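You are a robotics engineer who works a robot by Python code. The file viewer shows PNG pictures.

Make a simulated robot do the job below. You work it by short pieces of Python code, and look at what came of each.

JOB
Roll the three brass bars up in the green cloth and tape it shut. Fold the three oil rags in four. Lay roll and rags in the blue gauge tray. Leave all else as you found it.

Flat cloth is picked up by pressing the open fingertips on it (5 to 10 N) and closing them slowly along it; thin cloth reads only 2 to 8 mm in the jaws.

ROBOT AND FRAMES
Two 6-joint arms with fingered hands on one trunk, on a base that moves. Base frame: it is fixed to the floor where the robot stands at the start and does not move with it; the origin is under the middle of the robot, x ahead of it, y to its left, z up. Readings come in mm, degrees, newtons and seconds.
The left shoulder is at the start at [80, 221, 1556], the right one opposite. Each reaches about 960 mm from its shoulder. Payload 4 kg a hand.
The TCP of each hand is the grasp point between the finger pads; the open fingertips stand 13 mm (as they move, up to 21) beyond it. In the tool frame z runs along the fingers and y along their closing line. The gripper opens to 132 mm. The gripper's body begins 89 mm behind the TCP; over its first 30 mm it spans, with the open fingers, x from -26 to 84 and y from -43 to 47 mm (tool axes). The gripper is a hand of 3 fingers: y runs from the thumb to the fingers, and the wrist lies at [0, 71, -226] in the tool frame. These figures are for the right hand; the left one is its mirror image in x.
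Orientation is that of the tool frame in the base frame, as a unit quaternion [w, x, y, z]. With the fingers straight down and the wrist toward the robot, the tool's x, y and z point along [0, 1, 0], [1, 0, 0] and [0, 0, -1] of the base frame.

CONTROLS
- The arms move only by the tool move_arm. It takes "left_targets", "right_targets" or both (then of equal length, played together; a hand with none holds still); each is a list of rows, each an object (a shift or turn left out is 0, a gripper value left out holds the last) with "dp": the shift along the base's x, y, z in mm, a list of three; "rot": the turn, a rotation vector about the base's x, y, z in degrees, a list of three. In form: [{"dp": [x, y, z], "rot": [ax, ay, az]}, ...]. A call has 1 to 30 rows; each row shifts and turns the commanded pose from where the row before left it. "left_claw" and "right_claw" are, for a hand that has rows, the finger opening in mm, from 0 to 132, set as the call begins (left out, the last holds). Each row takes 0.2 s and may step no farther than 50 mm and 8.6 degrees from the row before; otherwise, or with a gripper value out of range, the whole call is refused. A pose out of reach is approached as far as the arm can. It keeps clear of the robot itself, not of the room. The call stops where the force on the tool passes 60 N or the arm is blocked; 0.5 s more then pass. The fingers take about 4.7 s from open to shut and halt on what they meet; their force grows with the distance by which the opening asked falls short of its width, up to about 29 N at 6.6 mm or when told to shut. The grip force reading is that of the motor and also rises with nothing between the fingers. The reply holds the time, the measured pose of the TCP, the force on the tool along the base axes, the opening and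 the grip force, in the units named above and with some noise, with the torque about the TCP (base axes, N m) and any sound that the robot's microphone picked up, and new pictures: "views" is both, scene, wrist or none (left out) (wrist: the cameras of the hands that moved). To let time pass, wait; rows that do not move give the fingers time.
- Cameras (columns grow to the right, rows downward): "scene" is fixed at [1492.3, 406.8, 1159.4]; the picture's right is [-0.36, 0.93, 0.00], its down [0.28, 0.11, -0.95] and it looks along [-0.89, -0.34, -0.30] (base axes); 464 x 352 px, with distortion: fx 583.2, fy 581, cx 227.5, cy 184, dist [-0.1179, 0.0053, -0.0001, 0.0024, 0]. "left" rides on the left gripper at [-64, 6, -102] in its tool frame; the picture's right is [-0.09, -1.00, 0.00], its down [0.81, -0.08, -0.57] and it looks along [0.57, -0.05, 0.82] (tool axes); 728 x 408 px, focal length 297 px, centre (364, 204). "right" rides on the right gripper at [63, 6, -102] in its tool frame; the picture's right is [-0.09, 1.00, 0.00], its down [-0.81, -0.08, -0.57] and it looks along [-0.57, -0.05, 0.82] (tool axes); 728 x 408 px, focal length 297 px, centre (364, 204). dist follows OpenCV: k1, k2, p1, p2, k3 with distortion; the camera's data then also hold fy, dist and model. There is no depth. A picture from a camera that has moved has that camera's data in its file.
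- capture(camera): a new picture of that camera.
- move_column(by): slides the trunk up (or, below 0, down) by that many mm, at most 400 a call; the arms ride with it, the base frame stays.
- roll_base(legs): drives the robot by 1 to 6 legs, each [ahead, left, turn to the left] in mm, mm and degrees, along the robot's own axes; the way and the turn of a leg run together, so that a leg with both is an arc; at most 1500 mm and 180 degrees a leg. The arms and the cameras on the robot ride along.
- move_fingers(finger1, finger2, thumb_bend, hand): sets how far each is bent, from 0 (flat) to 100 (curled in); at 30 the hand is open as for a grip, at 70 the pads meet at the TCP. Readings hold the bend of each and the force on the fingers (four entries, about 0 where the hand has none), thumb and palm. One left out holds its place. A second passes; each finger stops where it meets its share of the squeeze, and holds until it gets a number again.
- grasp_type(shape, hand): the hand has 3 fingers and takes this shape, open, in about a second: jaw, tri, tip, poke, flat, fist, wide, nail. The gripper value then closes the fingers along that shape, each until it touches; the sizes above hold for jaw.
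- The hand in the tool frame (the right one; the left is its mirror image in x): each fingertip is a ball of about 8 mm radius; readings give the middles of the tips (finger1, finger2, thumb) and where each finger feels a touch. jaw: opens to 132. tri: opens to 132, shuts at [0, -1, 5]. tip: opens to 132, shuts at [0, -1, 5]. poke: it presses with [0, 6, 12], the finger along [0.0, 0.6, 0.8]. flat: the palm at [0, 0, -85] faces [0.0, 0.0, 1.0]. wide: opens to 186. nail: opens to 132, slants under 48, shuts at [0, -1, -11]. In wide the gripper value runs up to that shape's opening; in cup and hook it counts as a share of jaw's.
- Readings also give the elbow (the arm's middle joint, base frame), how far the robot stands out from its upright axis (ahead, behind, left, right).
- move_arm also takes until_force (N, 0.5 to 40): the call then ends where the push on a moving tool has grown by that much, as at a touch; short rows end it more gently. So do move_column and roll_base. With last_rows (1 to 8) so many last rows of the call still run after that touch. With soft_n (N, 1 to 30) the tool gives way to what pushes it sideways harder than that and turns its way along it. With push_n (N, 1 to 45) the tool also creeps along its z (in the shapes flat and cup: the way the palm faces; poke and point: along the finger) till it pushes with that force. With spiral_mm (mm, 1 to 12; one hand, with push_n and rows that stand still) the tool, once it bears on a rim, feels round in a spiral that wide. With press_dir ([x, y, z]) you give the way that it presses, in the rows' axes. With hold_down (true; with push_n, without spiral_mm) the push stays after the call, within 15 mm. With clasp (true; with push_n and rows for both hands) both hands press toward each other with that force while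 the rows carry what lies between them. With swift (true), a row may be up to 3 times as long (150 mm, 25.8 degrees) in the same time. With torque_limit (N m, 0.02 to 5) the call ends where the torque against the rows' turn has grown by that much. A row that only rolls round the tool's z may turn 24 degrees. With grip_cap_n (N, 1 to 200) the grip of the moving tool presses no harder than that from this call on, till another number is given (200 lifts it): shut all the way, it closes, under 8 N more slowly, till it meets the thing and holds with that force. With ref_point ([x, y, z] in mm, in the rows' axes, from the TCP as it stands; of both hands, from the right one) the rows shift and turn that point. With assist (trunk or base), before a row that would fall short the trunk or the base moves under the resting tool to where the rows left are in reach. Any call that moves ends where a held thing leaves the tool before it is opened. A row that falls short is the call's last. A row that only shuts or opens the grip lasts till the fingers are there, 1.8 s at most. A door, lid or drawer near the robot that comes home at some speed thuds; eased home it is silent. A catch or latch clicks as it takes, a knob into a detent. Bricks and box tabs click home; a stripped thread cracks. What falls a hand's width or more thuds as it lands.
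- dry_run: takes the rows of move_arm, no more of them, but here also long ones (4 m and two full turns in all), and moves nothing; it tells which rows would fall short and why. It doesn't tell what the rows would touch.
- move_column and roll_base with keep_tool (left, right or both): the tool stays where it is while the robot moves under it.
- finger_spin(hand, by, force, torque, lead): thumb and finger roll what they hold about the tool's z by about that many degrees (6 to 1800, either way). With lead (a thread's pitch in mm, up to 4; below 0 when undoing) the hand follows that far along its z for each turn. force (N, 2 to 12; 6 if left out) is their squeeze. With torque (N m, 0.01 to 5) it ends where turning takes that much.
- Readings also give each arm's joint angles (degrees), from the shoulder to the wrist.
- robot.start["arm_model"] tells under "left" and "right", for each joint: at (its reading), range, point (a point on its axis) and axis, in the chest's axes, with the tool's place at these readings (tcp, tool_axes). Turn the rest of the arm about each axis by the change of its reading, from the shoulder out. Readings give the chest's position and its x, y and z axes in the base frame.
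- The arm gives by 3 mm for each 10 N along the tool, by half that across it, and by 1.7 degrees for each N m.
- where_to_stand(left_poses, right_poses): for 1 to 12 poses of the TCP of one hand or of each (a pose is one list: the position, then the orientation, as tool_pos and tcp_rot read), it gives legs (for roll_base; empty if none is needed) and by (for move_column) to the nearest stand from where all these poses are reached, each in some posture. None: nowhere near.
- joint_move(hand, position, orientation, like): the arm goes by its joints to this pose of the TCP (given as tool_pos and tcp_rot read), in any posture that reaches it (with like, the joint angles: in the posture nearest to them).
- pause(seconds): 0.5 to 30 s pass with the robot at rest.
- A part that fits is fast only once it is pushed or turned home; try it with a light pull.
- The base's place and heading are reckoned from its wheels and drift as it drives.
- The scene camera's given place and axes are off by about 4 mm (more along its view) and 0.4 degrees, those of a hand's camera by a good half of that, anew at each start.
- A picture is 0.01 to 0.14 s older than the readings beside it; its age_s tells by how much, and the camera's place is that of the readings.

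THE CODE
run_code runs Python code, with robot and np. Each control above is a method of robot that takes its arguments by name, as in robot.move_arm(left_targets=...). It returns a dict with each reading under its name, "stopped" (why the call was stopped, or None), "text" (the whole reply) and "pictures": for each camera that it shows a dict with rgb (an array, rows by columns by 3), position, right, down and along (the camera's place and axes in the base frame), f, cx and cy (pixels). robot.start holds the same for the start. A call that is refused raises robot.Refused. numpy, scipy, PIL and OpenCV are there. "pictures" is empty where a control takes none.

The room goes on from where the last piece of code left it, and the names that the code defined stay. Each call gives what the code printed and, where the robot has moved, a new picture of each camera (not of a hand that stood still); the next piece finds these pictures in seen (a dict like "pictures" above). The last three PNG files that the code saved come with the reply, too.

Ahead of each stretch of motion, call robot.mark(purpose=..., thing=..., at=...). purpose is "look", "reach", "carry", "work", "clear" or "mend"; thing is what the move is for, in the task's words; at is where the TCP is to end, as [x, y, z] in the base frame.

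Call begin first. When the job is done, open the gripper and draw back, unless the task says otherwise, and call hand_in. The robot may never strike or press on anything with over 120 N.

Request:
begin()

```text
The code runs in /workdir/runs/start0.
clock: 0.0
left_tool_pos: [576.7, 275.7, 912.7]
left_tcp_rot: [-0.001, 0.707, 0.707, -0.001]
left_ft_force: [0.0, 0.0, 0.0]
left_torque: [0.0, 0.0, 0.0]
left_gripper_width: 131.9
left_grasp_force: 0.0
left_shape: jaw
left_bend: [30.0, 30.0, 30.0]
left_finger forces: [0.1, 0.1, 0.0, 0.0, 0.0, 0.0]
left_fingertips: [[-11.7, 73.8, 4.7], [12.3, 74.0, 5.1], [-0.8, -74.5, 4.3]]
left_joint angles: [5.5, 35.6, 0.0, 38.0, -3.9, -113.3, -5.8]
left_elbow: [328.0, 245.0, 1273.0]
right_tool_pos: [571.8, -242.6, 913.1]
right_tcp_rot: [0.001, 0.707, 0.707, -0.001]
right_ft_force: [0.0, 0.0, 0.0]
right_torque: [0.0, 0.0, 0.0]
right_gripper_width: 131.9
right_grasp_force: 0.1
right_shape: jaw
right_bend: [30.0, 30.0, 30.0]
right_finger forces: [0.0, 0.1, 0.0, 0.0, 0.0, 0.0]
right_fingertips: [[12.0, 73.5, 4.6], [-11.9, 74.2, 5.3], [0.0, -74.8, 3.6]]
right_joint angles: [2.2, 33.3, 0.0, 42.2, -1.6, -115.2, -2.3]
right_elbow: [317.0, -230.0, 1264.1]
trunk travel left (down, up): [-809.0, 31.0]
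robot x, y, heading: [-1.3, 4.0, -0.1]
stands out: [700.0, 290.0, 320.0, 300.0]
chest position: [5.3, 0.2, 1556.1]
chest axes: [[1.0, 0.0, -0.0034], [0.0, 1.0, -0.0001], [0.0034, 0.0001, 1.0]]
at 0 s; pictures: scene, right, left
```

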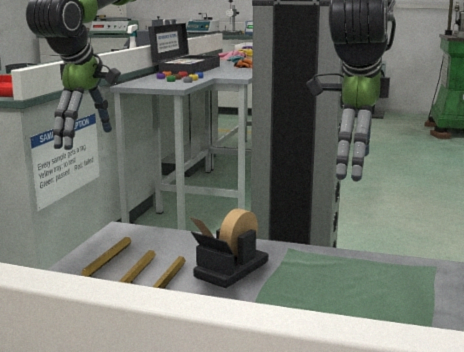

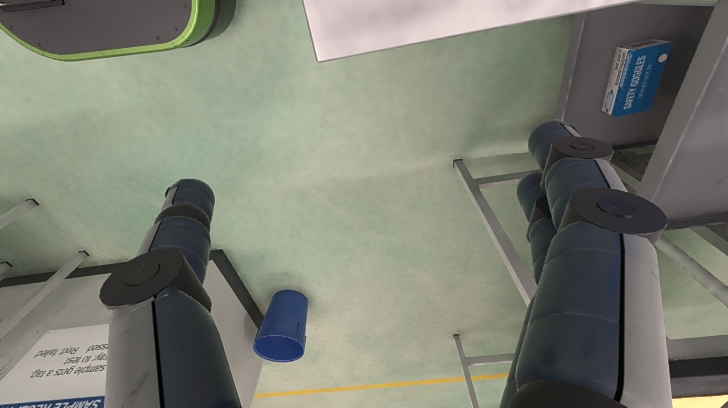

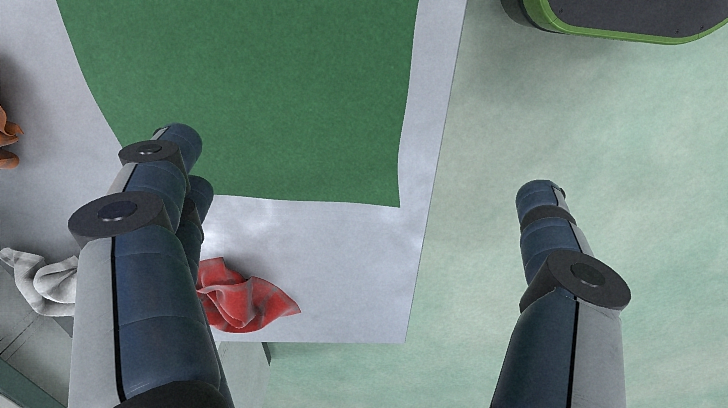

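```python
import numpy as np, cv2, json
from PIL import Image
print(robot.start.keys())
for k,v in robot.start.items():
    if k not in('pictures','text'): print(k,v)
for c,p in robot.start['pictures'].items():
    print(c,{k:v for k,v in p.items() if k!='rgb'})
    im=Image.fromarray(p['rgb']); s=3 if c=='scene' else 2
    im.resize((im.width*s,im.height*s),Image.LANCZOS).save(f's_{c}.png')
```

```text
dict_keys(['stopped', 'text', 'clock', 'left_tool_pos', 'left_tcp_rot', 'left_ft_force', 'left_torque', 'left_gripper_width', 'left_grasp_force', 'left_shape', 'left_bend', 'left_finger forces', 'left_fingertips', 'left_joint angles', 'left_elbow', 'right_tool_pos', 'right_tcp_rot', 'right_ft_force', 'right_torque', 'right_gripper_width', 'right_grasp_force', 'right_shape', 'right_bend', 'right_finger forces', 'right_fingertips', 'right_joint angles', 'right_elbow', 'trunk travel left (down, up)', 'robot x, y, heading', 'stands out', 'chest position', 'chest axes', 'pictures', 'arm_model'])
stopped None
clock 0.0
left_tool_pos [576.7, 275.7, 912.7]
left_tcp_rot [-0.001, 0.707, 0.707, -0.001]
left_ft_force [0.0, 0.0, 0.0]
left_torque [0.0, 0.0, 0.0]
left_gripper_width 131.9
left_grasp_force 0.0
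left_shape jaw
left_bend [30.0, 30.0, 30.0]
left_finger forces [0.1, 0.1, 0.0, 0.0, 0.0, 0.0]
left_fingertips [[-11.7, 73.8, 4.7], [12.3, 74.0, 5.1], [-0.8, -74.5, 4.3]]
left_joint angles [5.5, 35.6, 0.0, 38.0, -3.9, -113.3, -5.8]
left_elbow [328.0, 245.0, 1273.0]
right_tool_pos [571.8, -242.6, 913.1]
right_tcp_rot [0.001, 0.707, 0.707, -0.001]
right_ft_force [0.0, 0.0, 0.0]
right_torque [0.0, 0.0, 0.0]
right_gripper_width 131.9
right_grasp_force 0.1
right_shape jaw
right_bend [30.0, 30.0, 30.0]
right_finger forces [0.0, 0.1, 0.0, 0.0, 0.0, 0.0]
right_fingertips [[12.0, 73.5, 4.6], [-11.9, 74.2, 5.3], [0.0, -74.8, 3.6]]
right_joint angles [2.2, 33.3, 0.0, 42.2, -1.6, -115.2, -2.3]
right_elbow [317.0, -230.0, 1264.1]
trunk travel left (down, up) [-809.0, 31.0]
robot x, y, heading [-1.3, 4.0, -0.1]
stands out [700.0, 290.0, 320.0, 300.0]
chest position [5.3, 0.2, 1556.1]
chest axes [[1.0, 0.0, -0.0034], [0.0, 1.0, -0.0001], [0.0034, 0.0001, 1.0]]
arm_model {'left': {'at': [5.55, 35.6, 0.0, 38.02, -3.87, -113.33, -5.82], 'range': [[-107.0, 107.0], [-66.0, 124.0], [0.0, 0.0], [2.0, 147.0], [-164.0, 164.0], [-115.0, 115.0], [-172.0, 172.0]], 'point': [[74.4, 220.7, 104.0], [74.7, 220.7, 0.4], [140.2, 227.0, -90.8], [323.7, 244.8, -281.6], [417.7, 253.9, -348.5], [640.0, 275.5, -413.4], [595.3, 275.5, -467.2]], 'axis': [[-0.0034, -0.0001, 1.0], [0.0967, -0.9953, 0.0002], [0.0, 0.0, 0.0], [0.0967, -0.9953, 0.0002], [-0.9559, -0.0928, 0.2788], [0.0777, -0.9949, -0.0646], [0.6388, 0.0, 0.7694]], 'slides': [False, False, False, False, False, False, False], 'tcp': [570.5, 275.5, -639.3], 'tool_axes': [[0.0003, 1.0, -0.0002], [1.0, -0.0003, 0.0052], [0.0052, -0.0002, -1.0]]}, 'right': {'at': [2.22, 33.26, 0.0, 42.22, -1.61, -115.24, -2.3], 'range': [[-107.0, 107.0], [-66.0, 124.0],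 [0.0, 0.0], [2.0, 147.0], [-164.0, 164.0], [-115.0, 115.0], [-172.0, 172.0]], 'point': [[74.4, -221.0, 104.0], [74.7, -221.0, 0.4], [136.7, -223.4, -93.5], [312.9, -230.2, -291.6], [409.5, -233.9, -355.4], [634.7, -242.6, -413.0], [590.1, -242.6, -466.9]], 'axis': [[0.0034, 0.0001, -1.0], [-0.0387, -0.9992, -0.0002], [0.0, 0.0, 0.0], [-0.0387, -0.9992, -0.0002], [0.9682, -0.0375, -0.2474], [-0.0318, -0.9991, 0.0269], [-0.6374, -0.0005, -0.7706]], 'slides': [False, False, False, False, False, False, False], 'tcp': [565.6, -242.8, -639.1], 'tool_axes': [[0.0008, 1.0, -0.0013], [1.0, -0.0008, 0.007], [0.007, -0.0013, -1.0]]}}
scene {'position': array([1492.3,  406.8, 1159.4]), 'right': array([-0.3589,  0.9334,  0.    ]), 'down': array([ 0.2822,  0.1085, -0.9532]), 'along': array([-0.8897, -0.3421, -0.3024]), 'f': 583.2, 'cx': 227.5, 'cy': 184.0, 'fy': 581.0, 'dist': array([-1.179e-01,  5.300e-03, -1.000e-04,  2.400e-03,  0.000e+00]), 'model': 'radial', 'age_s': 0.024}
right {'position': array([ 577.8, -179.2, 1016. ]), 'right': array([ 9.956e-01, -9.340e-02,  2.000e-04]), 'down': array([-0.0765, -0.8139,  0.576 ]), 'along': array([-0.0537, -0.5735, -0.8175]), 'f': 297.0, 'cx': 364.0, 'cy': 204.0, 'age_s': 0.016}
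left {'position': array([ 583.3,  211.6, 1014.3]), 'right': array([-0.9957, -0.0926,  0.0017]), 'down': array([-0.0747,  0.8144,  0.5755]), 'along': array([-0.0546,  0.5729, -0.8178]), 'f': 297.0, 'cx': 364.0, 'cy': 204.0, 'age_s': 0.044}
at 0 s; pictures: s_scene.png, s_right.png, s_left.png
```

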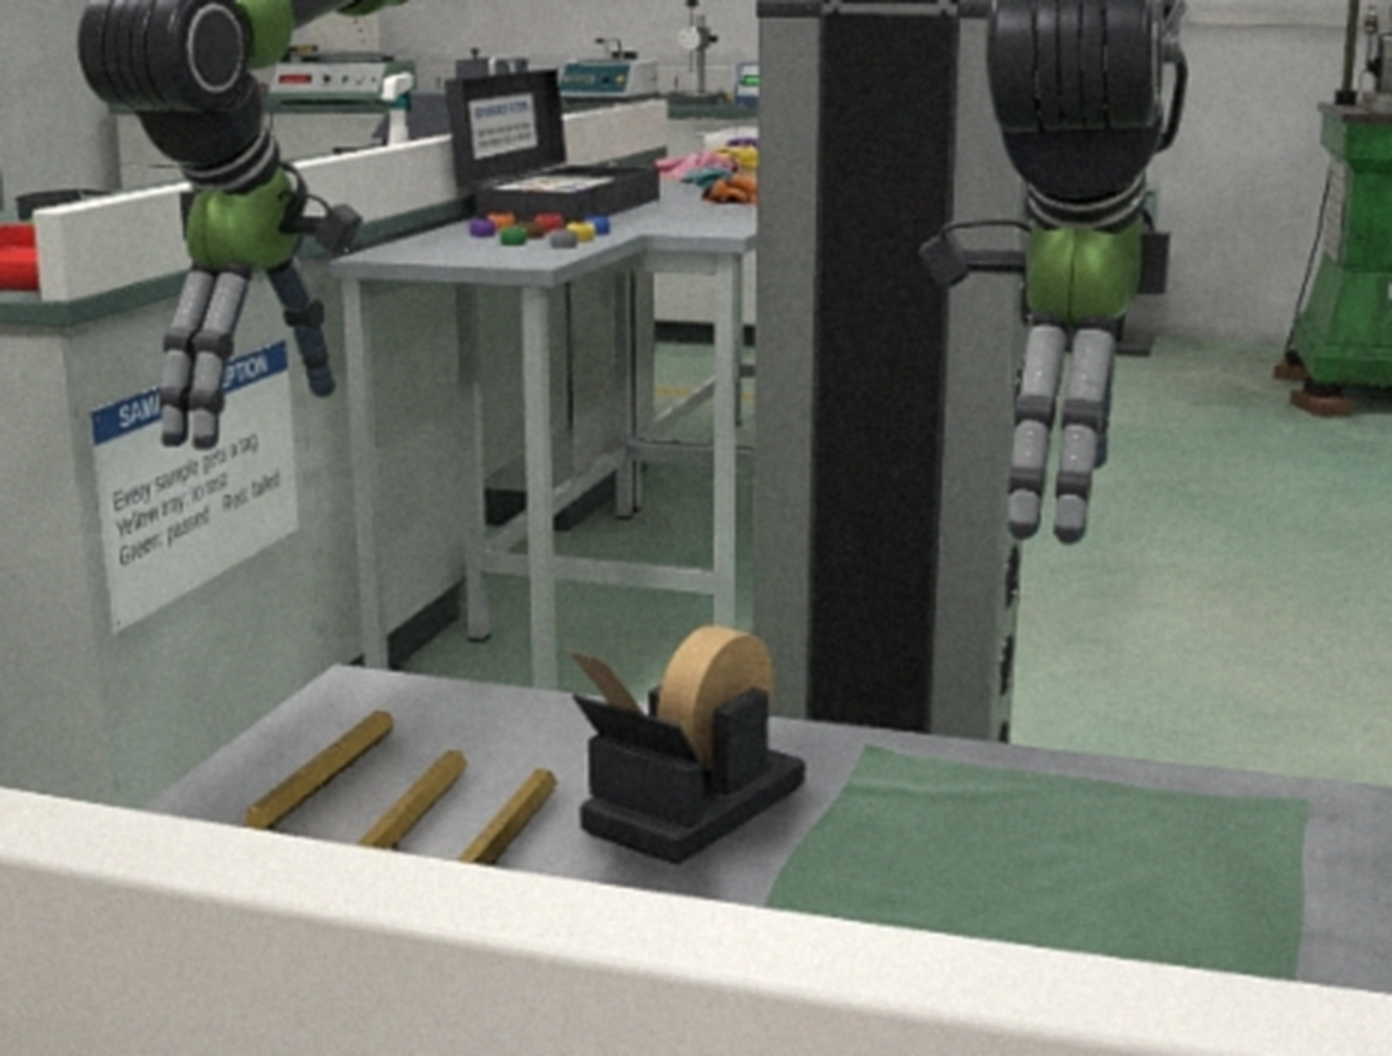

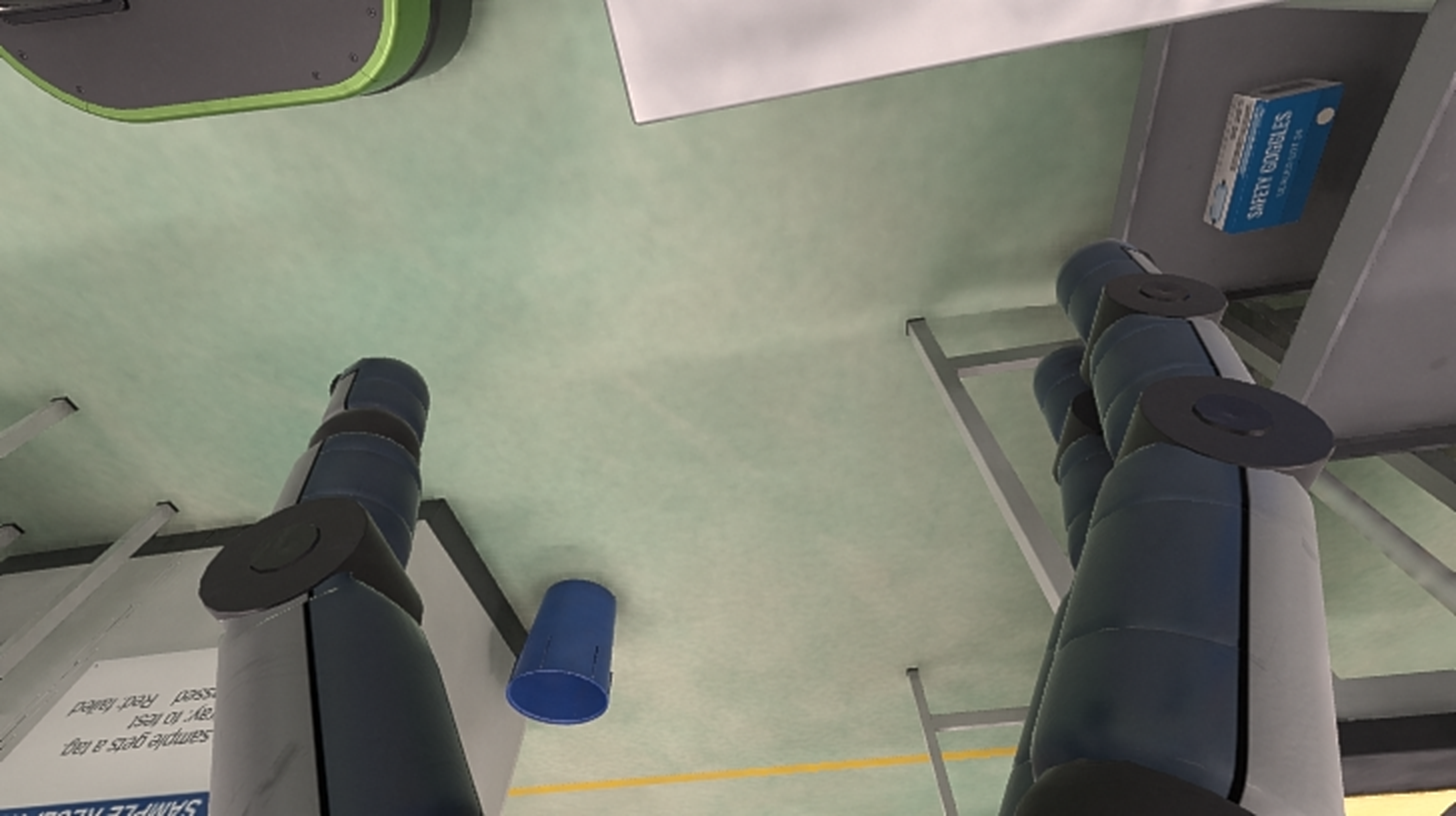

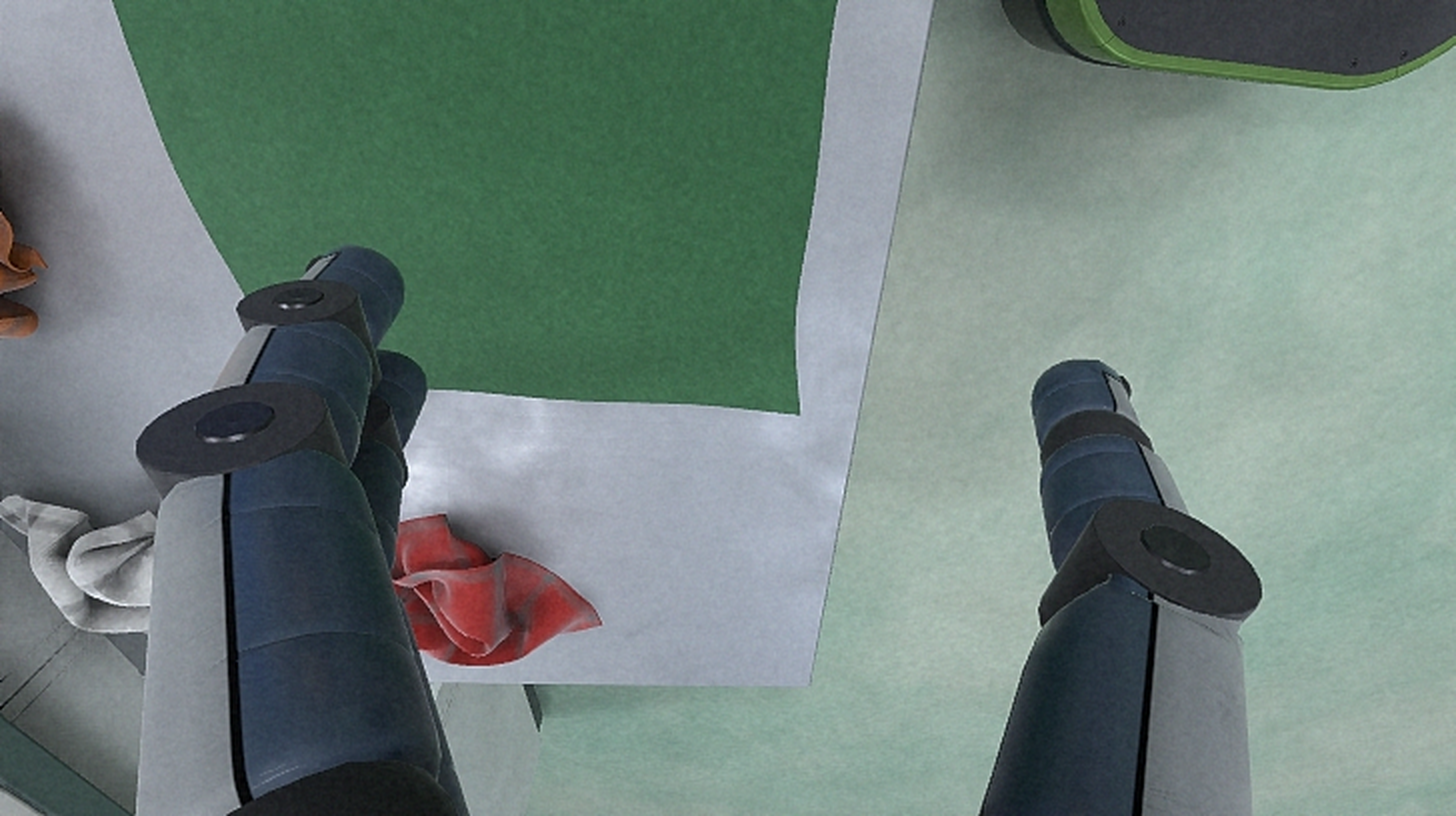

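```python
from scipy.spatial.transform import Rotation as Rot
def ray(p,u,v):
    if 'dist' in p and p.get('dist') is not None:
        K=np.array([[p['f'],0,p['cx']],[0,p.get('fy',p['f']),p['cy']],[0,0,1]])
        x,y=cv2.undistortPoints(np.array([[[u,v]]],float),K,np.array(p['dist']))[0,0]
    else:
        x,y=(u-p['cx'])/p['f'],(v-p['cy'])/p['f']
    d=np.array(p['right'])*x+np.array(p['down'])*y+np.array(p['along'])
    return np.array(p['position'],float),d/np.linalg.norm(d)
def onz(p,u,v,z):
    o,d=ray(p,u,v); return o+d*(z-o[2])/d[2]
def proj(p,P):
    P=np.atleast_2d(np.array(P,float))-np.array(p['position'])
    X=np.stack([P@p['right'],P@p['down'],P@p['along']],1)
    x=X[:,0]/X[:,2];y=X[:,1]/X[:,2]
    if p.get('dist') is not None:
        k1,k2,p1,p2,k3=p['dist'];r2=x*x+y*y;f=1+k1*r2+k2*r2*r2
        x,y=x*f+2*p1*x*y+p2*(r2+2*x*x),y*f+p1*(r2+2*y*y)+2*p2*x*y
    return np.stack([x*p['f']+p['cx'],y*p.get('fy',p['f'])+p['cy']],1)
def tri(*obs):
    A=np.zeros((3,3));b=np.zeros(3);rs=[]
    for p,u,v in obs:
        o,d=ray(p,u,v);M=np.eye(3)-np.outer(d,d);A+=M;b+=M@o;rs.append((o,M))
    X=np.linalg.solve(A,b)
    return X.round(1),[round(float(np.linalg.norm(M@(X-o))),1) for o,M in rs]
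P0=robot.start['pictures']
np.set_printoptions(suppress=True,precision=1,linewidth=150)
print(tri((P0['scene'],436.3,266.5),(P0['left'],399.7,206.7)))
print(tri((P0['scene'],110.7,221.3),(P0['right'],318.3,61.3)))
```

```text
(array([519.7, 418.5, 721.4]), [1.5, 1.5])
(array([ 531.5, -223.6,  721.6]), [1.0, 1.0])
at 0 s; pictures: none, as the robot has not moved
```

```python
ZT=720.
def topdown(p,xr=(450,1200),yr=(-350,800),z=ZT,s=1.0,grid=50,name=None):
    # image: up = +x, left = +y
    xs=np.arange(xr[1],xr[0],-1/s); ys=np.arange(yr[1],yr[0],-1/s)
    X,Y=np.meshgrid(xs,ys,indexing='ij')
    Pw=np.stack([X.ravel(),Y.ravel(),np.full(X.size,z)],1)
    uv=proj(p,Pw); front=((Pw-p['position'])@p['along'])>1
    uv[~front]=-10
    m=uv.reshape(X.shape+(2,)).astype(np.float32)
    im=cv2.remap(np.ascontiguousarray(p['rgb']),m[...,0],m[...,1],cv2.INTER_CUBIC)
    if grid:
        ov=im.copy()
        for x in range(int(np.ceil(xr[0]/grid)*grid),int(xr[1])+1,grid):
            r=int(round((xr[1]-x)*s)); cv2.line(ov,(0,r),(im.shape[1],r),(255,255,0),1)
        for y in range(int(np.ceil(yr[0]/grid)*grid),int(yr[1])+1,grid):
            c=int(round((yr[1]-y)*s)); cv2.line(ov,(c,0),(c,im.shape[0]),(255,255,0),1)
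        im=cv2.addWeighted(ov,0.3,im,0.7,0)
        for x in range(int(np.ceil(xr[0]/grid)*grid),int(xr[1])+1,grid):
            r=int(round((xr[1]-x)*s)); cv2.putText(im,str(x),(2,r-2),0,0.4,(255,255,0),1)
        for y in range(int(np.ceil(yr[0]/grid)*grid),int(yr[1])+1,grid):
            c=int(round((yr[1]-y)*s)); cv2.putText(im,str(y),(c+2,12),0,0.4,(255,255,0),1)
    if name: Image.fromarray(im).save(name)
    return im
topdown(P0['scene'],name='a.png');topdown(P0['left'],name='b.png');
```

```text
at 0 s; pictures: a.png, b.png
```

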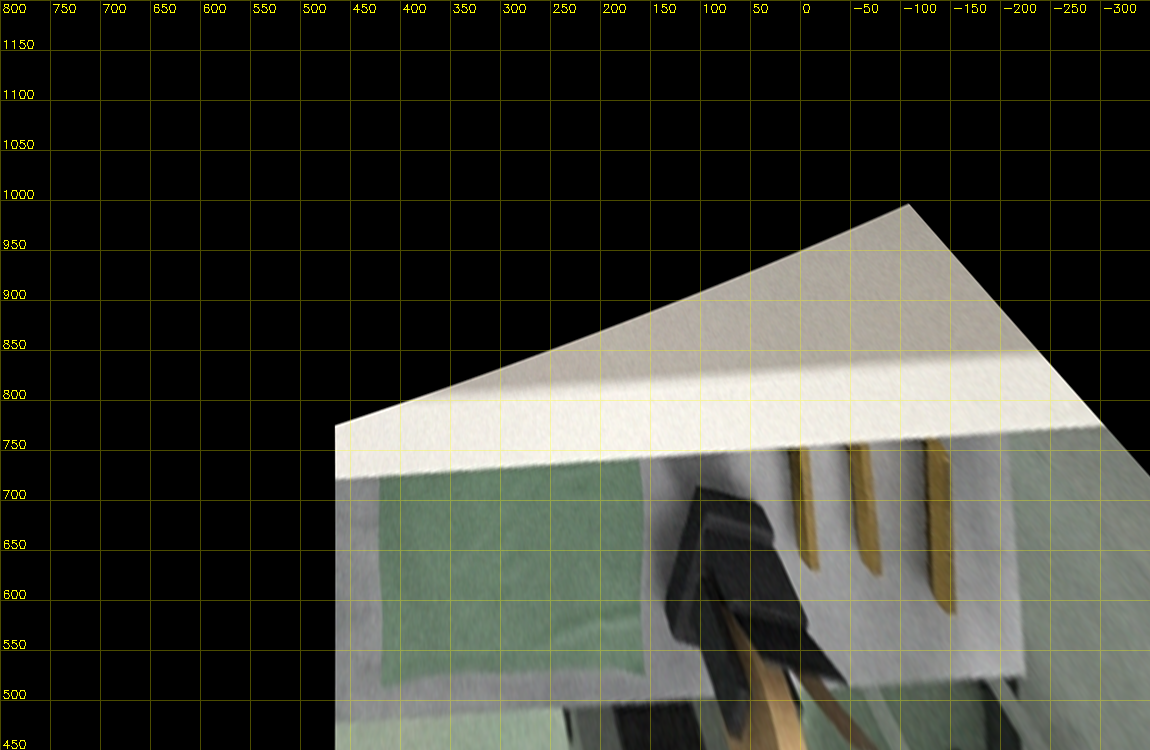

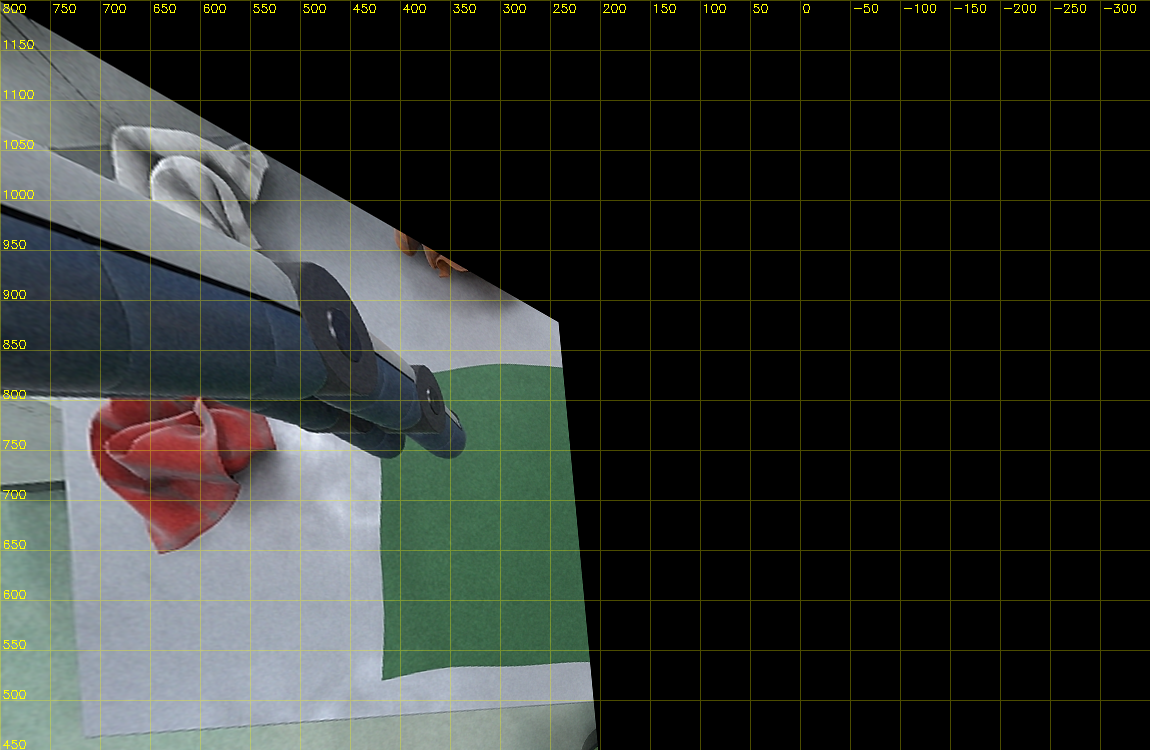

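```python
from scipy.optimize import least_squares
AM=robot.start['arm_model']
def fk_chest(h,q):
    m=AM[h]; R=np.eye(3); t=np.zeros(3); pts=[]
    for i in range(7):
        a=np.array(m['axis'][i]);p=np.array(m['point'][i]); pts.append(R@p+t)
        if np.linalg.norm(a)<.5: continue
        Ri=Rot.from_rotvec(a/np.linalg.norm(a)*np.radians(q[i]-m['at'][i])).as_matrix()
        t=R@(p-Ri@p)+t; R=R@Ri
    return R@np.array(m['tcp'])+t, R@np.array(m['tool_axes']).T, pts
def ik(h,P,Rm,chest,q0,CR=np.eye(3)):
    m=AM[h]; idx=[0,1,3,4,5,6]; lo=np.array(m['range'])[idx,0];hi=np.array(m['range'])[idx,1]
    Pc=CR.T@(np.array(P)-chest); Rc=CR.T@Rm
    def f(x):
        q=np.zeros(7);q[idx]=x;p,R,_=fk_chest(h,q)
        return np.r_[p-Pc,Rot.from_matrix(R@Rc.T).as_rotvec()*300]
    s=least_squares(f,np.clip(np.array(q0,float)[idx],lo+.01,hi-.01),bounds=(lo,hi),max_nfev=60)
    q=np.zeros(7);q[idx]=s.x
    return q,np.linalg.norm(s.fun)
def q2R(q): return Rot.from_quat([q[1],q[2],q[3],q[0]]).as_matrix()
def R2q(R):
    x,y,z,w=Rot.from_matrix(R).as_quat(); return [float(w),float(x),float(y),float(z)]
RD=np.array([[0,1,0],[1,0,0],[0,0,-1.]])
def rv(ax,deg):
    ax=np.array(ax,float); return Rot.from_rotvec(ax/np.linalg.norm(ax)*np.radians(deg)).as_matrix()
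def Rz(d): return rv([0,0,1],d)
def down(yaw): return Rz(yaw)@RD
for h,y in(('right',-60),('left',350)):
  for cz in (1556,1400,1250):
    for x in (600,750):
      for yaw in (0,45,90,135):
        yy=yaw if h=='right' else -yaw
        q=np.array(AM[h]['at'])
        for k in np.linspace(0,1,5):
            q,e=ik(h,[x,y,735],down(yy*k),np.array([5,0,cz]),q)
        print(h,cz,x,yy,q.round(0),round(e))
for z in(0,150,250,300):
    print(z,[onz(P0['right'],u,v,z).round() for u,v in[(216,10),(190,42),(60,61),(235,10)]])
```

```text
right 1556 600 0 [-16.  38.   0.  12.  10. -78.  11.] 112
right 1556 600 45 [-20.  38.   0.  12. -16. -77. -18.] 109
right 1556 600 90 [-23.  36.   0.  12. -39. -64. -44.] 89
right 1556 600 135 [-23.  34.   0.  12. -59. -42. -67.] 61
right 1556 750 0 [-13.  43.   0.  12.   8. -76.   9.] 203
right 1556 750 45 [-16.  43.   0.  12. -18. -73. -21.] 199
right 1556 750 90 [-18.  42.   0.  12. -42. -59. -48.] 177
right 1556 750 135 [-18.  40.   0.  12. -59. -36. -72.] 150
right 1400 600 0 [-15.  48.   0.  12.  10. -96.  13.] 27
right 1400 600 45 [-20.  48.   0.  12. -16. -95. -21.] 24
right 1400 600 90 [-24.  50.   0.   5. -37. -77. -50.] 0
right 1400 600 135 [-24.  25.   0.  52. -41. -67. -97.] 0
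right 1400 750 0 [-12.  53.   0.  12.   8. -90.  11.] 125
right 1400 750 45 [-16.  52.   0.  12. -18. -88. -24.] 120
right 1400 750 90 [-19.  51.   0.  12. -39. -72. -56.] 94
right 1400 750 135 [-18.  49.   0.  12. -49. -47. -86.] 59
right 1250 600 0 [ -15.   58.    0.   15.   11. -115.   16.] 34
right 1250 600 45 [ -20.   64.    0.    2.  -16. -107.  -24.] 35
right 1250 600 90 [-24.  63.   0.   2. -36. -92. -58.] 63
right 1250 600 135 [-25.  61.   0.   2. -43. -68. -92.] 104
right 1250 750 0 [ -12.   63.    0.   12.    8. -106.   12.] 72
right 1250 750 45 [ -16.   63.    0.   12.  -19. -103.  -28.] 66
right 1250 750 90 [-19.  61.   0.  12. -37. -85. -64.] 36
right 1250 750 135 [-19.  65.   0.   2. -44. -56. -94.] 2
left 1556 600 0 [ 13.  38.   0.  12.  -8. -79.  -9.] 107
left 1556 600 -45 [  9.  37.   0.  12. -32. -69. -36.] 92
left 1556 600 -90 [  7.  34.   0.  12. -53. -49. -60.] 65
left 1556 600 -135 [ 10.  32.   0.  12. -70. -22. -83.] 40
left 1556 750 0 [ 10.  43.   0.  12.  -6. -76.  -7.] 199
left 1556 750 -45 [  7.  42.   0.  12. -32. -67. -36.] 184
left 1556 750 -90 [  6.  40.   0.  12. -52. -48. -61.] 158
left 1556 750 -135 [  8.  39.   0.  12. -66. -22. -87.] 134
left 1400 600 0 [ 12.  48.   0.  12.  -8. -97. -11.] 22
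left 1400 600 -45 [  8.  47.   0.  12. -31. -86. -43.] 3
left 1400 600 -90 [  6.  49.   0.   2. -48. -61. -68.] 29
left 1400 600 -135 [  10.   17.    0.   64.  -29.  -50. -132.] 0
left 1400 750 0 [ 10.  52.   0.  12.  -6. -91.  -9.] 121
left 1400 750 -45 [  7.  51.   0.  12. -30. -81. -42.] 103
left 1400 750 -90 [  6.  50.   0.  12. -46. -59. -72.] 70
left 1400 750 -135 [   8.   48.    0.   12.  -46.  -32. -109.] 39
left 1250 600 0 [  12.   58.    0.   13.   -9. -115.  -13.] 40
left 1250 600 -45 [   8.   33.    0.   62.  -35. -115.  -64.] 19
left 1250 600 -90 [  6.  61.   0.   2. -43. -77. -81.] 97
left 1250 600 -135 [   9.   61.    0.    2.  -34.  -50. -125.] 135
left 1250 750 0 [  10.   63.    0.   12.   -7. -107.  -10.] 67
left 1250 750 -45 [  6.  62.   0.  12. -30. -95. -48.] 47
left 1250 750 -90 [  5.  61.   0.  12. -42. -73. -82.] 9
left 1250 750 -135 [   7.   64.    0.    2.  -37.  -42. -120.] 24
0 [array([ 152., -175.,    0.]), array([  43., -246.,    0.]), array([-383., -259.,    0.]), array([ 207., -180.,    0.])]
150 [array([ 215., -176.,  150.]), array([ 122., -236.,  150.]), array([-241., -247.,  150.]), array([ 261., -180.,  150.])]
250 [array([ 257., -176.,  250.]), array([ 175., -230.,  250.]), array([-147., -239.,  250.]), array([ 298., -180.,  250.])]
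300 [array([ 278., -176.,  300.]), array([ 201., -227.,  300.]), array([-100., -235.,  300.]), array([ 316., -180.,  300.])]
at 0 s; pictures: none, as the robot has not moved
```

```python
def ikm(h,P,Rm,chest,CR=np.eye(3),q0=None):
    best=None
    starts=[q0] if q0 is not None else []
    starts+=[[0,25,0,60,0,-80,0],[0,25,0,60,-30,-70,-90],[0,25,0,60,30,-70,90]]
    for s in starts:
        q,e=ik(h,P,Rm,chest,s,CR)
        if best is None or e<best[1]-.5: best=(q,e)
        if e<.5: break
    return best
import time;t=time.time()
for cz in (1350,1250,1150):
  for yaw in (-90,-45,0,45,90,135):
    row=[]
    for x in (400,500,600,700,800,900):
        q,e=ikm('right',[x,-100,735],down(yaw),np.array([5,0,cz]))
        row.append(f"{int(q[3]):4d}/{int(q[5]):4d}/{int(q[6]):4d}" if e<1 else '     --       ')
    print(cz,yaw,' | '.join(row))
print(time.time()-t)
```

```text
1350 -90  102/ -87/  99 |   86/ -87/  97 |   62/ -83/  91 |      --        |      --        |      --       
1350 -45   94/-114/  65 |   75/-112/  60 |   43/-103/  52 |      --        |      --        |      --       
1350 0      --        |      --        |   22/-108/  11 |      --        |      --        |      --       
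1350 45      --        |      --        |   30/-108/ -28 |      --        |      --        |      --       
1350 90   95/-112/ -67 |   78/-106/ -71 |   52/ -96/ -69 |      --        |      --        |      --       
1350 135  103/ -85/-102 |   89/ -79/-107 |   68/ -72/-108 |   30/ -58/-100 |      --        |      --       
1250 -90  118/-100/ 110 |  101/-100/ 107 |   80/ -96/ 102 |   47/ -87/  93 |      --        |      --       
1250 -45      --        |      --        |      --        |      --        |      --        |      --       
1250 0      --        |      --        |      --        |      --        |      --        |      --       
1250 45      --        |      --        |      --        |      --        |      --        |      --       
1250 90      --        |      --        |   71/-110/ -80 |   31/ -94/ -71 |      --        |      --       
1250 135  118/ -98/-112 |  104/ -92/-117 |   85/ -86/-118 |   58/ -76/-115 |      --        |      --       
1150 -90  129/-113/ 122 |  112/-112/ 118 |   91/-107/ 112 |   63/ -99/ 104 |      --        |      --       
1150 -45      --        |      --        |      --        |      --        |      --        |      --       
1150 0      --        |      --        |      --        |      --        |      --        |      --       
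1150 45      --        |      --        |      --        |    2/-110/ -31 |      --        |      --       
1150 90      --        |      --        |      --        |   52/-109/ -84 |      --        |      --       
1150 135  130/-111/-125 |  115/-105/-127 |   96/ -98/-127 |   72/ -88/-124 |   23/ -68/-112 |      --       
5.744904518127441
at 0 s; pictures: none, as the robot has not moved
```

```python
S=dict(robot.start)   # last readings
LOG=[]
def upd(r):
    for k,v in r.items():
        if k not in('pictures',): S[k]=v
    return r
def pose(h): return np.array(S[h+'_tool_pos'],float), q2R(S[h+'_tcp_rot'])
def brief(r=None,hs=('left','right')):
    r=r or S
    print('t',S['clock'],'stopped:',r.get('stopped'),'base',S['robot x, y, heading'],'chest',S['chest position'])
    for h in hs:
        p,R=pose(h)
        print(' ',h,p,'z',R[:,2].round(2).tolist(),'y',R[:,1].round(2).tolist(),'F',S[h+'_ft_force'],'w',S[h+'_gripper_width'],'g',S[h+'_grasp_force'],'q',np.round(S[h+'_joint angles']).astype(int).tolist())
def seg_n(p0,R0,p1,R1,step,astep):
    return max(np.linalg.norm(p1-p0)/step, np.degrees(Rot.from_matrix(R1@R0.T).magnitude())/astep,1e-6)
def path_poses(p0,R0,wps,step=45,astep=8,n=None,ease=True):
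    # wps: list of (pos,R or None); uniform in cost, eased ends
    Ps=[np.array(p0,float)];Rs=[R0]
    for p,R in wps:
        Ps.append(np.array(p,float) if p is not None else Ps[-1]);Rs.append(R if R is not None else Rs[-1])
    c=np.r_[0,np.cumsum([seg_n(Ps[i],Rs[i],Ps[i+1],Rs[i+1],step,astep) for i in range(len(Ps)-1)])]
    nmin=int(np.ceil(c[-1]+(1.0 if ease and c[-1]>2 else 0)))
    n=max(n or 0,nmin,1)
    w=np.ones(n)
    if ease and n>=4: w[0]=w[-1]=.5
    s=np.cumsum(w)/w.sum()*c[-1]
    out=[]
    for t in s:
        i=min(np.searchsorted(c,t-1e-9)-1,len(Ps)-2);i=max(i,0);f=(t-c[i])/(c[i+1]-c[i])
        out.append((Ps[i]+(Ps[i+1]-Ps[i])*f, Rot.from_rotvec(Rot.from_matrix(Rs[i+1]@Rs[i].T).as_rotvec()*f).as_matrix()@Rs[i]))
    return out
def to_rows(p0,R0,poses):
    rows=[]
    for p,R in poses:
        rows.append({'dp':[float(v) for v in p-p0],'rot':[float(v) for v in np.degrees(Rot.from_matrix(R@R0.T).as_rotvec())]});p0,R0=p,R
    return rows
def plan(L=None,R=None,step=45,astep=8,n=None,ease=True):
    W={h:w for h,w in(('left',L),('right',R)) if w is not None}
    N=max([len(path_poses(*pose(h),w,step,astep,n,ease)) for h,w in W.items()])
    return {h:path_poses(*pose(h),w,step,astep,N,ease) for h,w in W.items()}
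def check(pl,verbose=False):
    ok=True
    for h,ps in pl.items():
        q=np.array(S[h+'_joint angles']);ch=np.array(S['chest position']);CR=np.array(S['chest axes']).T
        for i,(p,R) in enumerate(ps):
            q,e=ik(h,p,R,ch,q,CR)
            if e>2: print('  IK short',h,i,p.round(),q.round(),round(e));ok=False
            elif verbose: print(h,i,p.round(),q.round())
    return ok
def run(pl,lc=None,rc=None,views='none',hold=0,**kw):
    rows={h:to_rows(*pose(h),ps)+[{'dp':[0,0,0]}]*hold for h,ps in pl.items()}
    N=len(next(iter(rows.values())))
    for i in range(0,N,30):
        a={h+'_targets':r[i:i+30] for h,r in rows.items()}
        if i==0:
            if lc is not None:a['left_claw']=lc
            if rc is not None:a['right_claw']=rc
        r=upd(robot.move_arm(views=views if i+30>=N else 'none',**a,**kw))
        if r['stopped']: print('STOPPED',r['stopped']);break
    return r
def go(L=None,R=None,lc=None,rc=None,step=45,astep=8,n=None,ease=True,views='none',hold=0,force=False,**kw):
    pl=plan(L,R,step,astep,n,ease)
    if not check(pl) and not force: raise RuntimeError('IK')
    return run(pl,lc,rc,views,hold,**kw)
def dry(L=None,R=None,**kw):
    pl=plan(L,R,**kw); r=robot.dry_run(**{h+'_targets':to_rows(*pose(h),ps)[:30] for h,ps in pl.items()}); print(r['text'])
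def save(p,name,s=2,crop=None):
    im=Image.fromarray(p['rgb'])
    if crop: im=im.crop(crop)
    im.resize((int(im.width*s),int(im.height*s)),Image.LANCZOS).save(name)
def cap(c):
    return robot.capture(camera=c)['pictures'][c]
Lw=[([600,420,1030],down(-90))];Rw=[([600,-70,1030],down(90))]
print(check(plan(Lw,Rw)));dry(Lw,Rw)
```

```text
IK short right 1 [ 575. -221.  928.] [  -1.   35.    0.   40.   -7. -115.  -11.] 5
  IK short right 2 [ 578. -207.  937.] [  -4.   36.    0.   40.  -11. -115.  -16.] 10
  IK short right 3 [ 580. -192.  947.] [  -6.   36.    0.   41.  -14. -115.  -22.] 13
  IK short right 4 [ 582. -178.  957.] [  -8.   36.    0.   43.  -18. -115.  -28.] 16
  IK short right 5 [ 585. -163.  967.] [ -10.   35.    0.   46.  -22. -115.  -35.] 17
  IK short right 6 [ 587. -149.  976.] [ -12.   34.    0.   50.  -25. -115.  -41.] 16
  IK short right 7 [ 589. -135.  986.] [ -15.   33.    0.   54.  -28. -115.  -48.] 13
  IK short right 8 [ 592. -120.  996.] [ -17.   31.    0.   58.  -32. -115.  -55.] 9
False
right hand would fall short: row 2, 3, 4, 5, 6, 7, 8, 9, 10, 12 (row 2: joint 5 at its end (1 is at the shoulder); short by 18.0 mm and 7.0 degrees; another posture of the arm reaches the last pose; with assist the robot looks for a place from which the rows are in reach)
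left fingertips at the last pose, as now bent (base frame): [[586.0, 345.0, 1027.0], [610.0, 345.0, 1027.0], [598.0, 494.0, 1027.0]]
right fingertips at the last pose, as now bent (base frame): [[587.0, 4.0, 1026.0], [611.0, 4.0, 1026.0], [599.0, -145.0, 1027.0]]
at 0 s; pictures: scene
```

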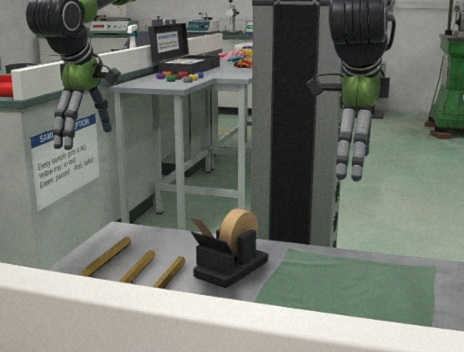

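```python
def tilt(R,fwd): return rv([0,1,0],-fwd)@R   # fingers lean forward (+x)
Lw=[([590,350,960],tilt(down(-45),4)),([600,420,1010],down(-90))]
Rw=[([590,-160,950],tilt(down(45),12)),([610,-70,990],tilt(down(90),6))]
pl=plan(Lw,Rw);print(check(pl))
robot.mark(purpose='look',thing='bench with brass bars, rags and blue gauge tray',at=[610,-70,990])
r=run(pl,views='both');brief(r)
P1=r['pictures']
save(P1['right'],'a.png');save(P1['left'],'b.png')
```

```text
True
t 1.9 stopped: None base [-1.3, 4.0, -0.1] chest [5.2, 0.3, 1556.1]
  left [580.8 306.2 933. ] z [0.03, 0.0, -1.0] y [0.95, -0.32, 0.03] F [-0.4, -0.1, -0.6] w 131.9 g 0.1 q [6, 32, 0, 49, -18, -115, -27]
  right [ 577.5 -222.   920.3] z [0.05, -0.02, -1.0] y [0.98, 0.19, 0.04] F [-0.3, -0.5, 0.0] w 131.9 g 0.0 q [-2, 31, 0, 48, -7, -116, -10]
at 2 s; pictures: scene, right, left, a.png, b.png
```

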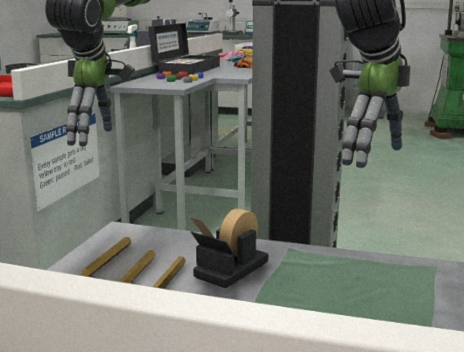

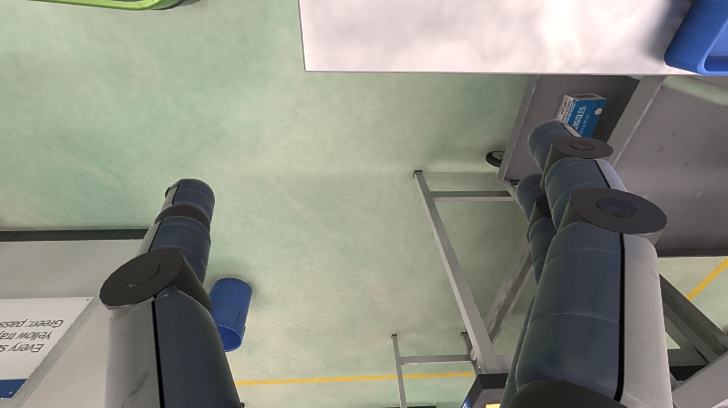

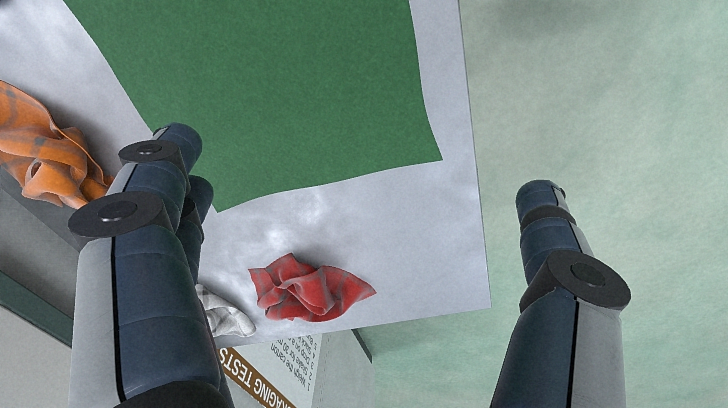

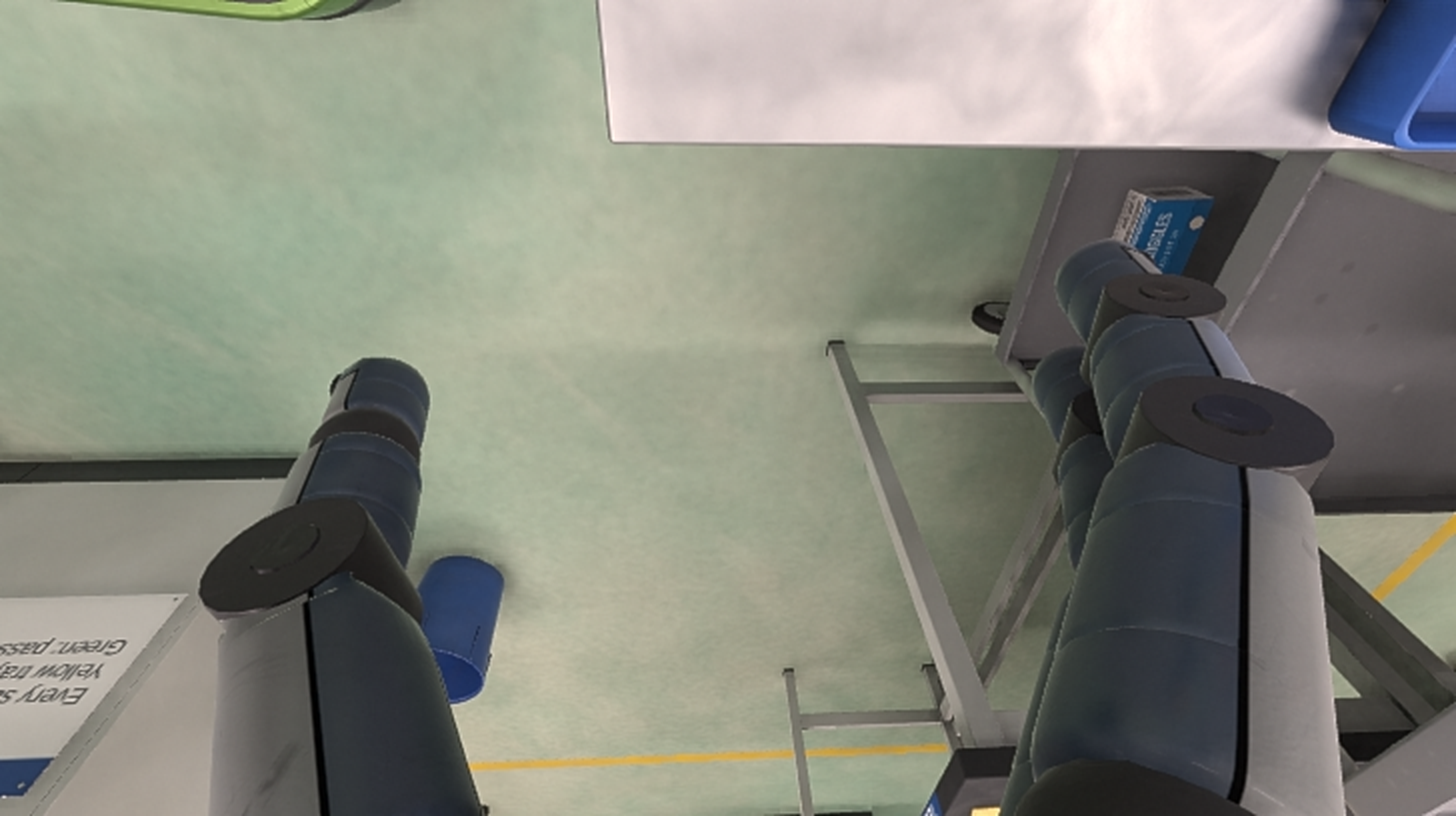

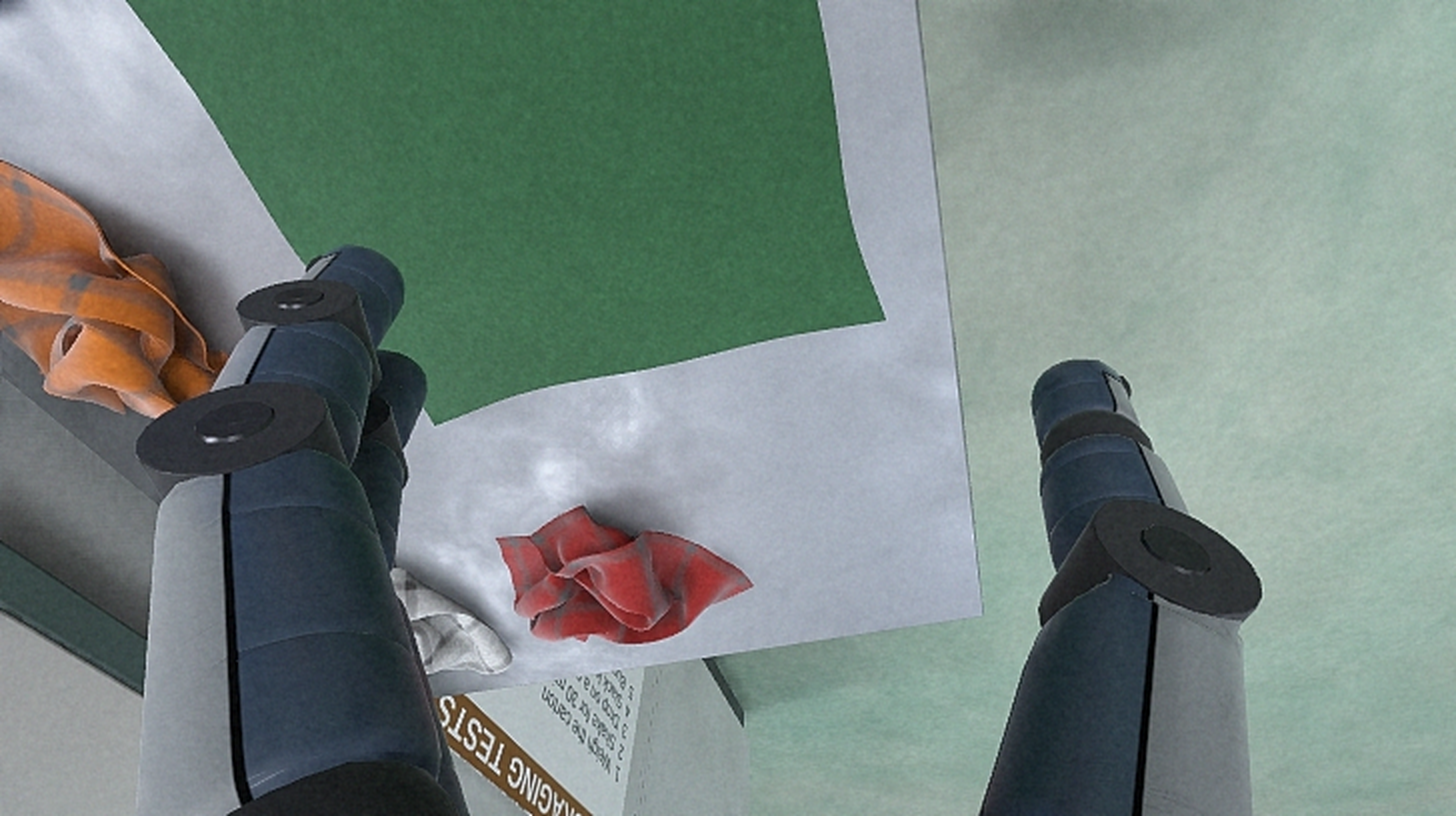

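```python
print(r['text'])
print([k for k in r.keys()])
check(plan(Lw,Rw),True)
```

```text
clock: 1.9
left_tool_pos: [580.8, 306.2, 933.0]
left_tcp_rot: [0.007, 0.812, 0.583, 0.014]
left_ft_force: [-0.4, -0.1, -0.6]
left_torque: [0.03, -0.04, -0.01]
left_gripper_width: 131.9
left_grasp_force: 0.1
left_shape: jaw
left_bend: [30.0, 30.0, 30.0]
left_finger forces: [0.1, 0.1, 0.1, 0.0, 0.0, 0.0]
left_fingertips: [[-11.7, 73.8, 4.7], [12.3, 74.0, 5.1], [-0.8, -74.5, 4.3]]
left_joint angles: [6.3, 31.7, 0.0, 48.6, -17.5, -114.6, -27.1]
left_elbow: [308.0, 246.0, 1257.0]
right_tool_pos: [577.5, -222.0, 920.3]
right_tcp_rot: [0.023, 0.637, 0.771, 0.009]
right_ft_force: [-0.3, -0.5, 0.0]
right_torque: [0.07, -0.05, -0.03]
right_gripper_width: 131.9
right_grasp_force: 0.0
right_shape: jaw
right_bend: [30.0, 30.0, 30.0]
right_finger forces: [0.0, 0.0, 0.0, 0.1, 0.0, 0.1]
right_fingertips: [[12.0, 73.5, 4.6], [-11.9, 74.2, 5.3], [0.0, -74.8, 3.6]]
right_joint angles: [-1.6, 30.7, 0.0, 48.3, -7.4, -115.7, -9.8]
right_elbow: [304.0, -215.0, 1253.0]
right hand out of reach, approached as far as the arm can: row 3 (row 3: joint 5 at its end (1 is at the shoulder); short by 16.0 mm and 8.0 degrees)
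left joints allow a turn about the tool's z of: [140.0, 0.0]
right joints allow a turn about the tool's z of: [180.0, -160.0]
trunk travel left (down, up): [-809.0, 31.0]
robot x, y, heading: [-1.3, 4.0, -0.1]
stands out: [700.0, 290.0, 350.0, 290.0]
chest position: [5.2, 0.3, 1556.1]
chest axes: [[1.0, 0.0, -0.0034], [0.0, 1.0, -0.0002], [0.0034, 0.0002, 1.0]]
['stopped', 'text', 'clock', 'left_tool_pos', 'left_tcp_rot', 'left_ft_force', 'left_torque', 'left_gripper_width', 'left_grasp_force', 'left_shape', 'left_bend', 'left_finger forces', 'left_fingertips', 'left_joint angles', 'left_elbow', 'right_tool_pos', 'right_tcp_rot', 'right_ft_force', 'right_torque', 'right_gripper_width', 'right_grasp_force', 'right_shape', 'right_bend', 'right_finger forces', 'right_fingertips', 'right_joint angles', 'right_elbow', 'right hand out of reach, approached as far as the arm can', "left joints allow a turn about the tool's z of", "right joints allow a turn about the tool's z of", 'trunk travel left (down, up)', 'robot x, y, heading', 'stands out', 'chest position', 'chest axes', 'pictures']
left 0 [582. 312. 936.] [   6.   32.    0.   48.  -19. -113.  -30.]
left 1 [584. 322. 943.] [   7.   31.    0.   51.  -24. -112.  -38.]
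left 2 [586. 333. 950.] [   7.   30.    0.   54.  -27. -111.  -45.]
left 3 [589. 344. 956.] [   8.   29.    0.   57.  -30. -108.  -52.]
left 4 [591. 354. 963.] [   9.   28.    0.   60.  -33. -106.  -60.]
left 5 [592. 365. 970.] [   9.   27.    0.   62.  -36. -104.  -67.]
left 6 [594. 375. 978.] [  10.   27.    0.   64.  -37. -101.  -74.]
left 7 [595. 385. 985.] [ 11.  26.   0.  66. -39. -98. -81.]
left 8 [596. 395. 992.] [ 11.  26.   0.  68. -39. -95. -88.]
left 9 [598. 405. 999.] [ 12.  25.   0.  70. -40. -92. -95.]
left 10 [ 599.  415. 1006.] [  13.   25.    0.   71.  -39.  -88. -102.]
left 11 [ 600.  420. 1010.] [  14.   25.    0.   72.  -39.  -87. -105.]
right 0 [ 579. -216.  923.] [  -3.   31.    0.   49.   -9. -115.  -12.]
right 1 [ 581. -203.  930.] [  -5.   29.    0.   53.  -13. -115.  -17.]
right 2 [ 584. -190.  936.] [  -7.   27.    0.   57.  -17. -114.  -22.]
right 3 [ 587. -177.  942.] [ -10.   25.    0.   61.  -20. -113.  -27.]
right 4 [ 589. -164.  948.] [ -12.   24.    0.   64.  -23. -111.  -32.]
right 5 [ 592. -150.  954.] [ -14.   24.    0.   65.  -26. -110.  -38.]
right 6 [ 595. -135.  961.] [ -16.   25.    0.   65.  -29. -109.  -44.]
right 7 [ 599. -121.  967.] [ -17.   25.    0.   65.  -32. -108.  -49.]
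right 8 [ 602. -106.  974.] [ -19.   26.    0.   64.  -34. -107.  -55.]
right 9 [605. -92. 980.] [ -21.   27.    0.   64.  -37. -105.  -61.]
right 10 [608. -77. 987.] [ -23.   28.    0.   64.  -39. -103.  -66.]
right 11 [610. -70. 990.] [ -24.   28.    0.   63.  -39. -102.  -69.]
at 2 s; pictures: none, as the robot has not moved
```

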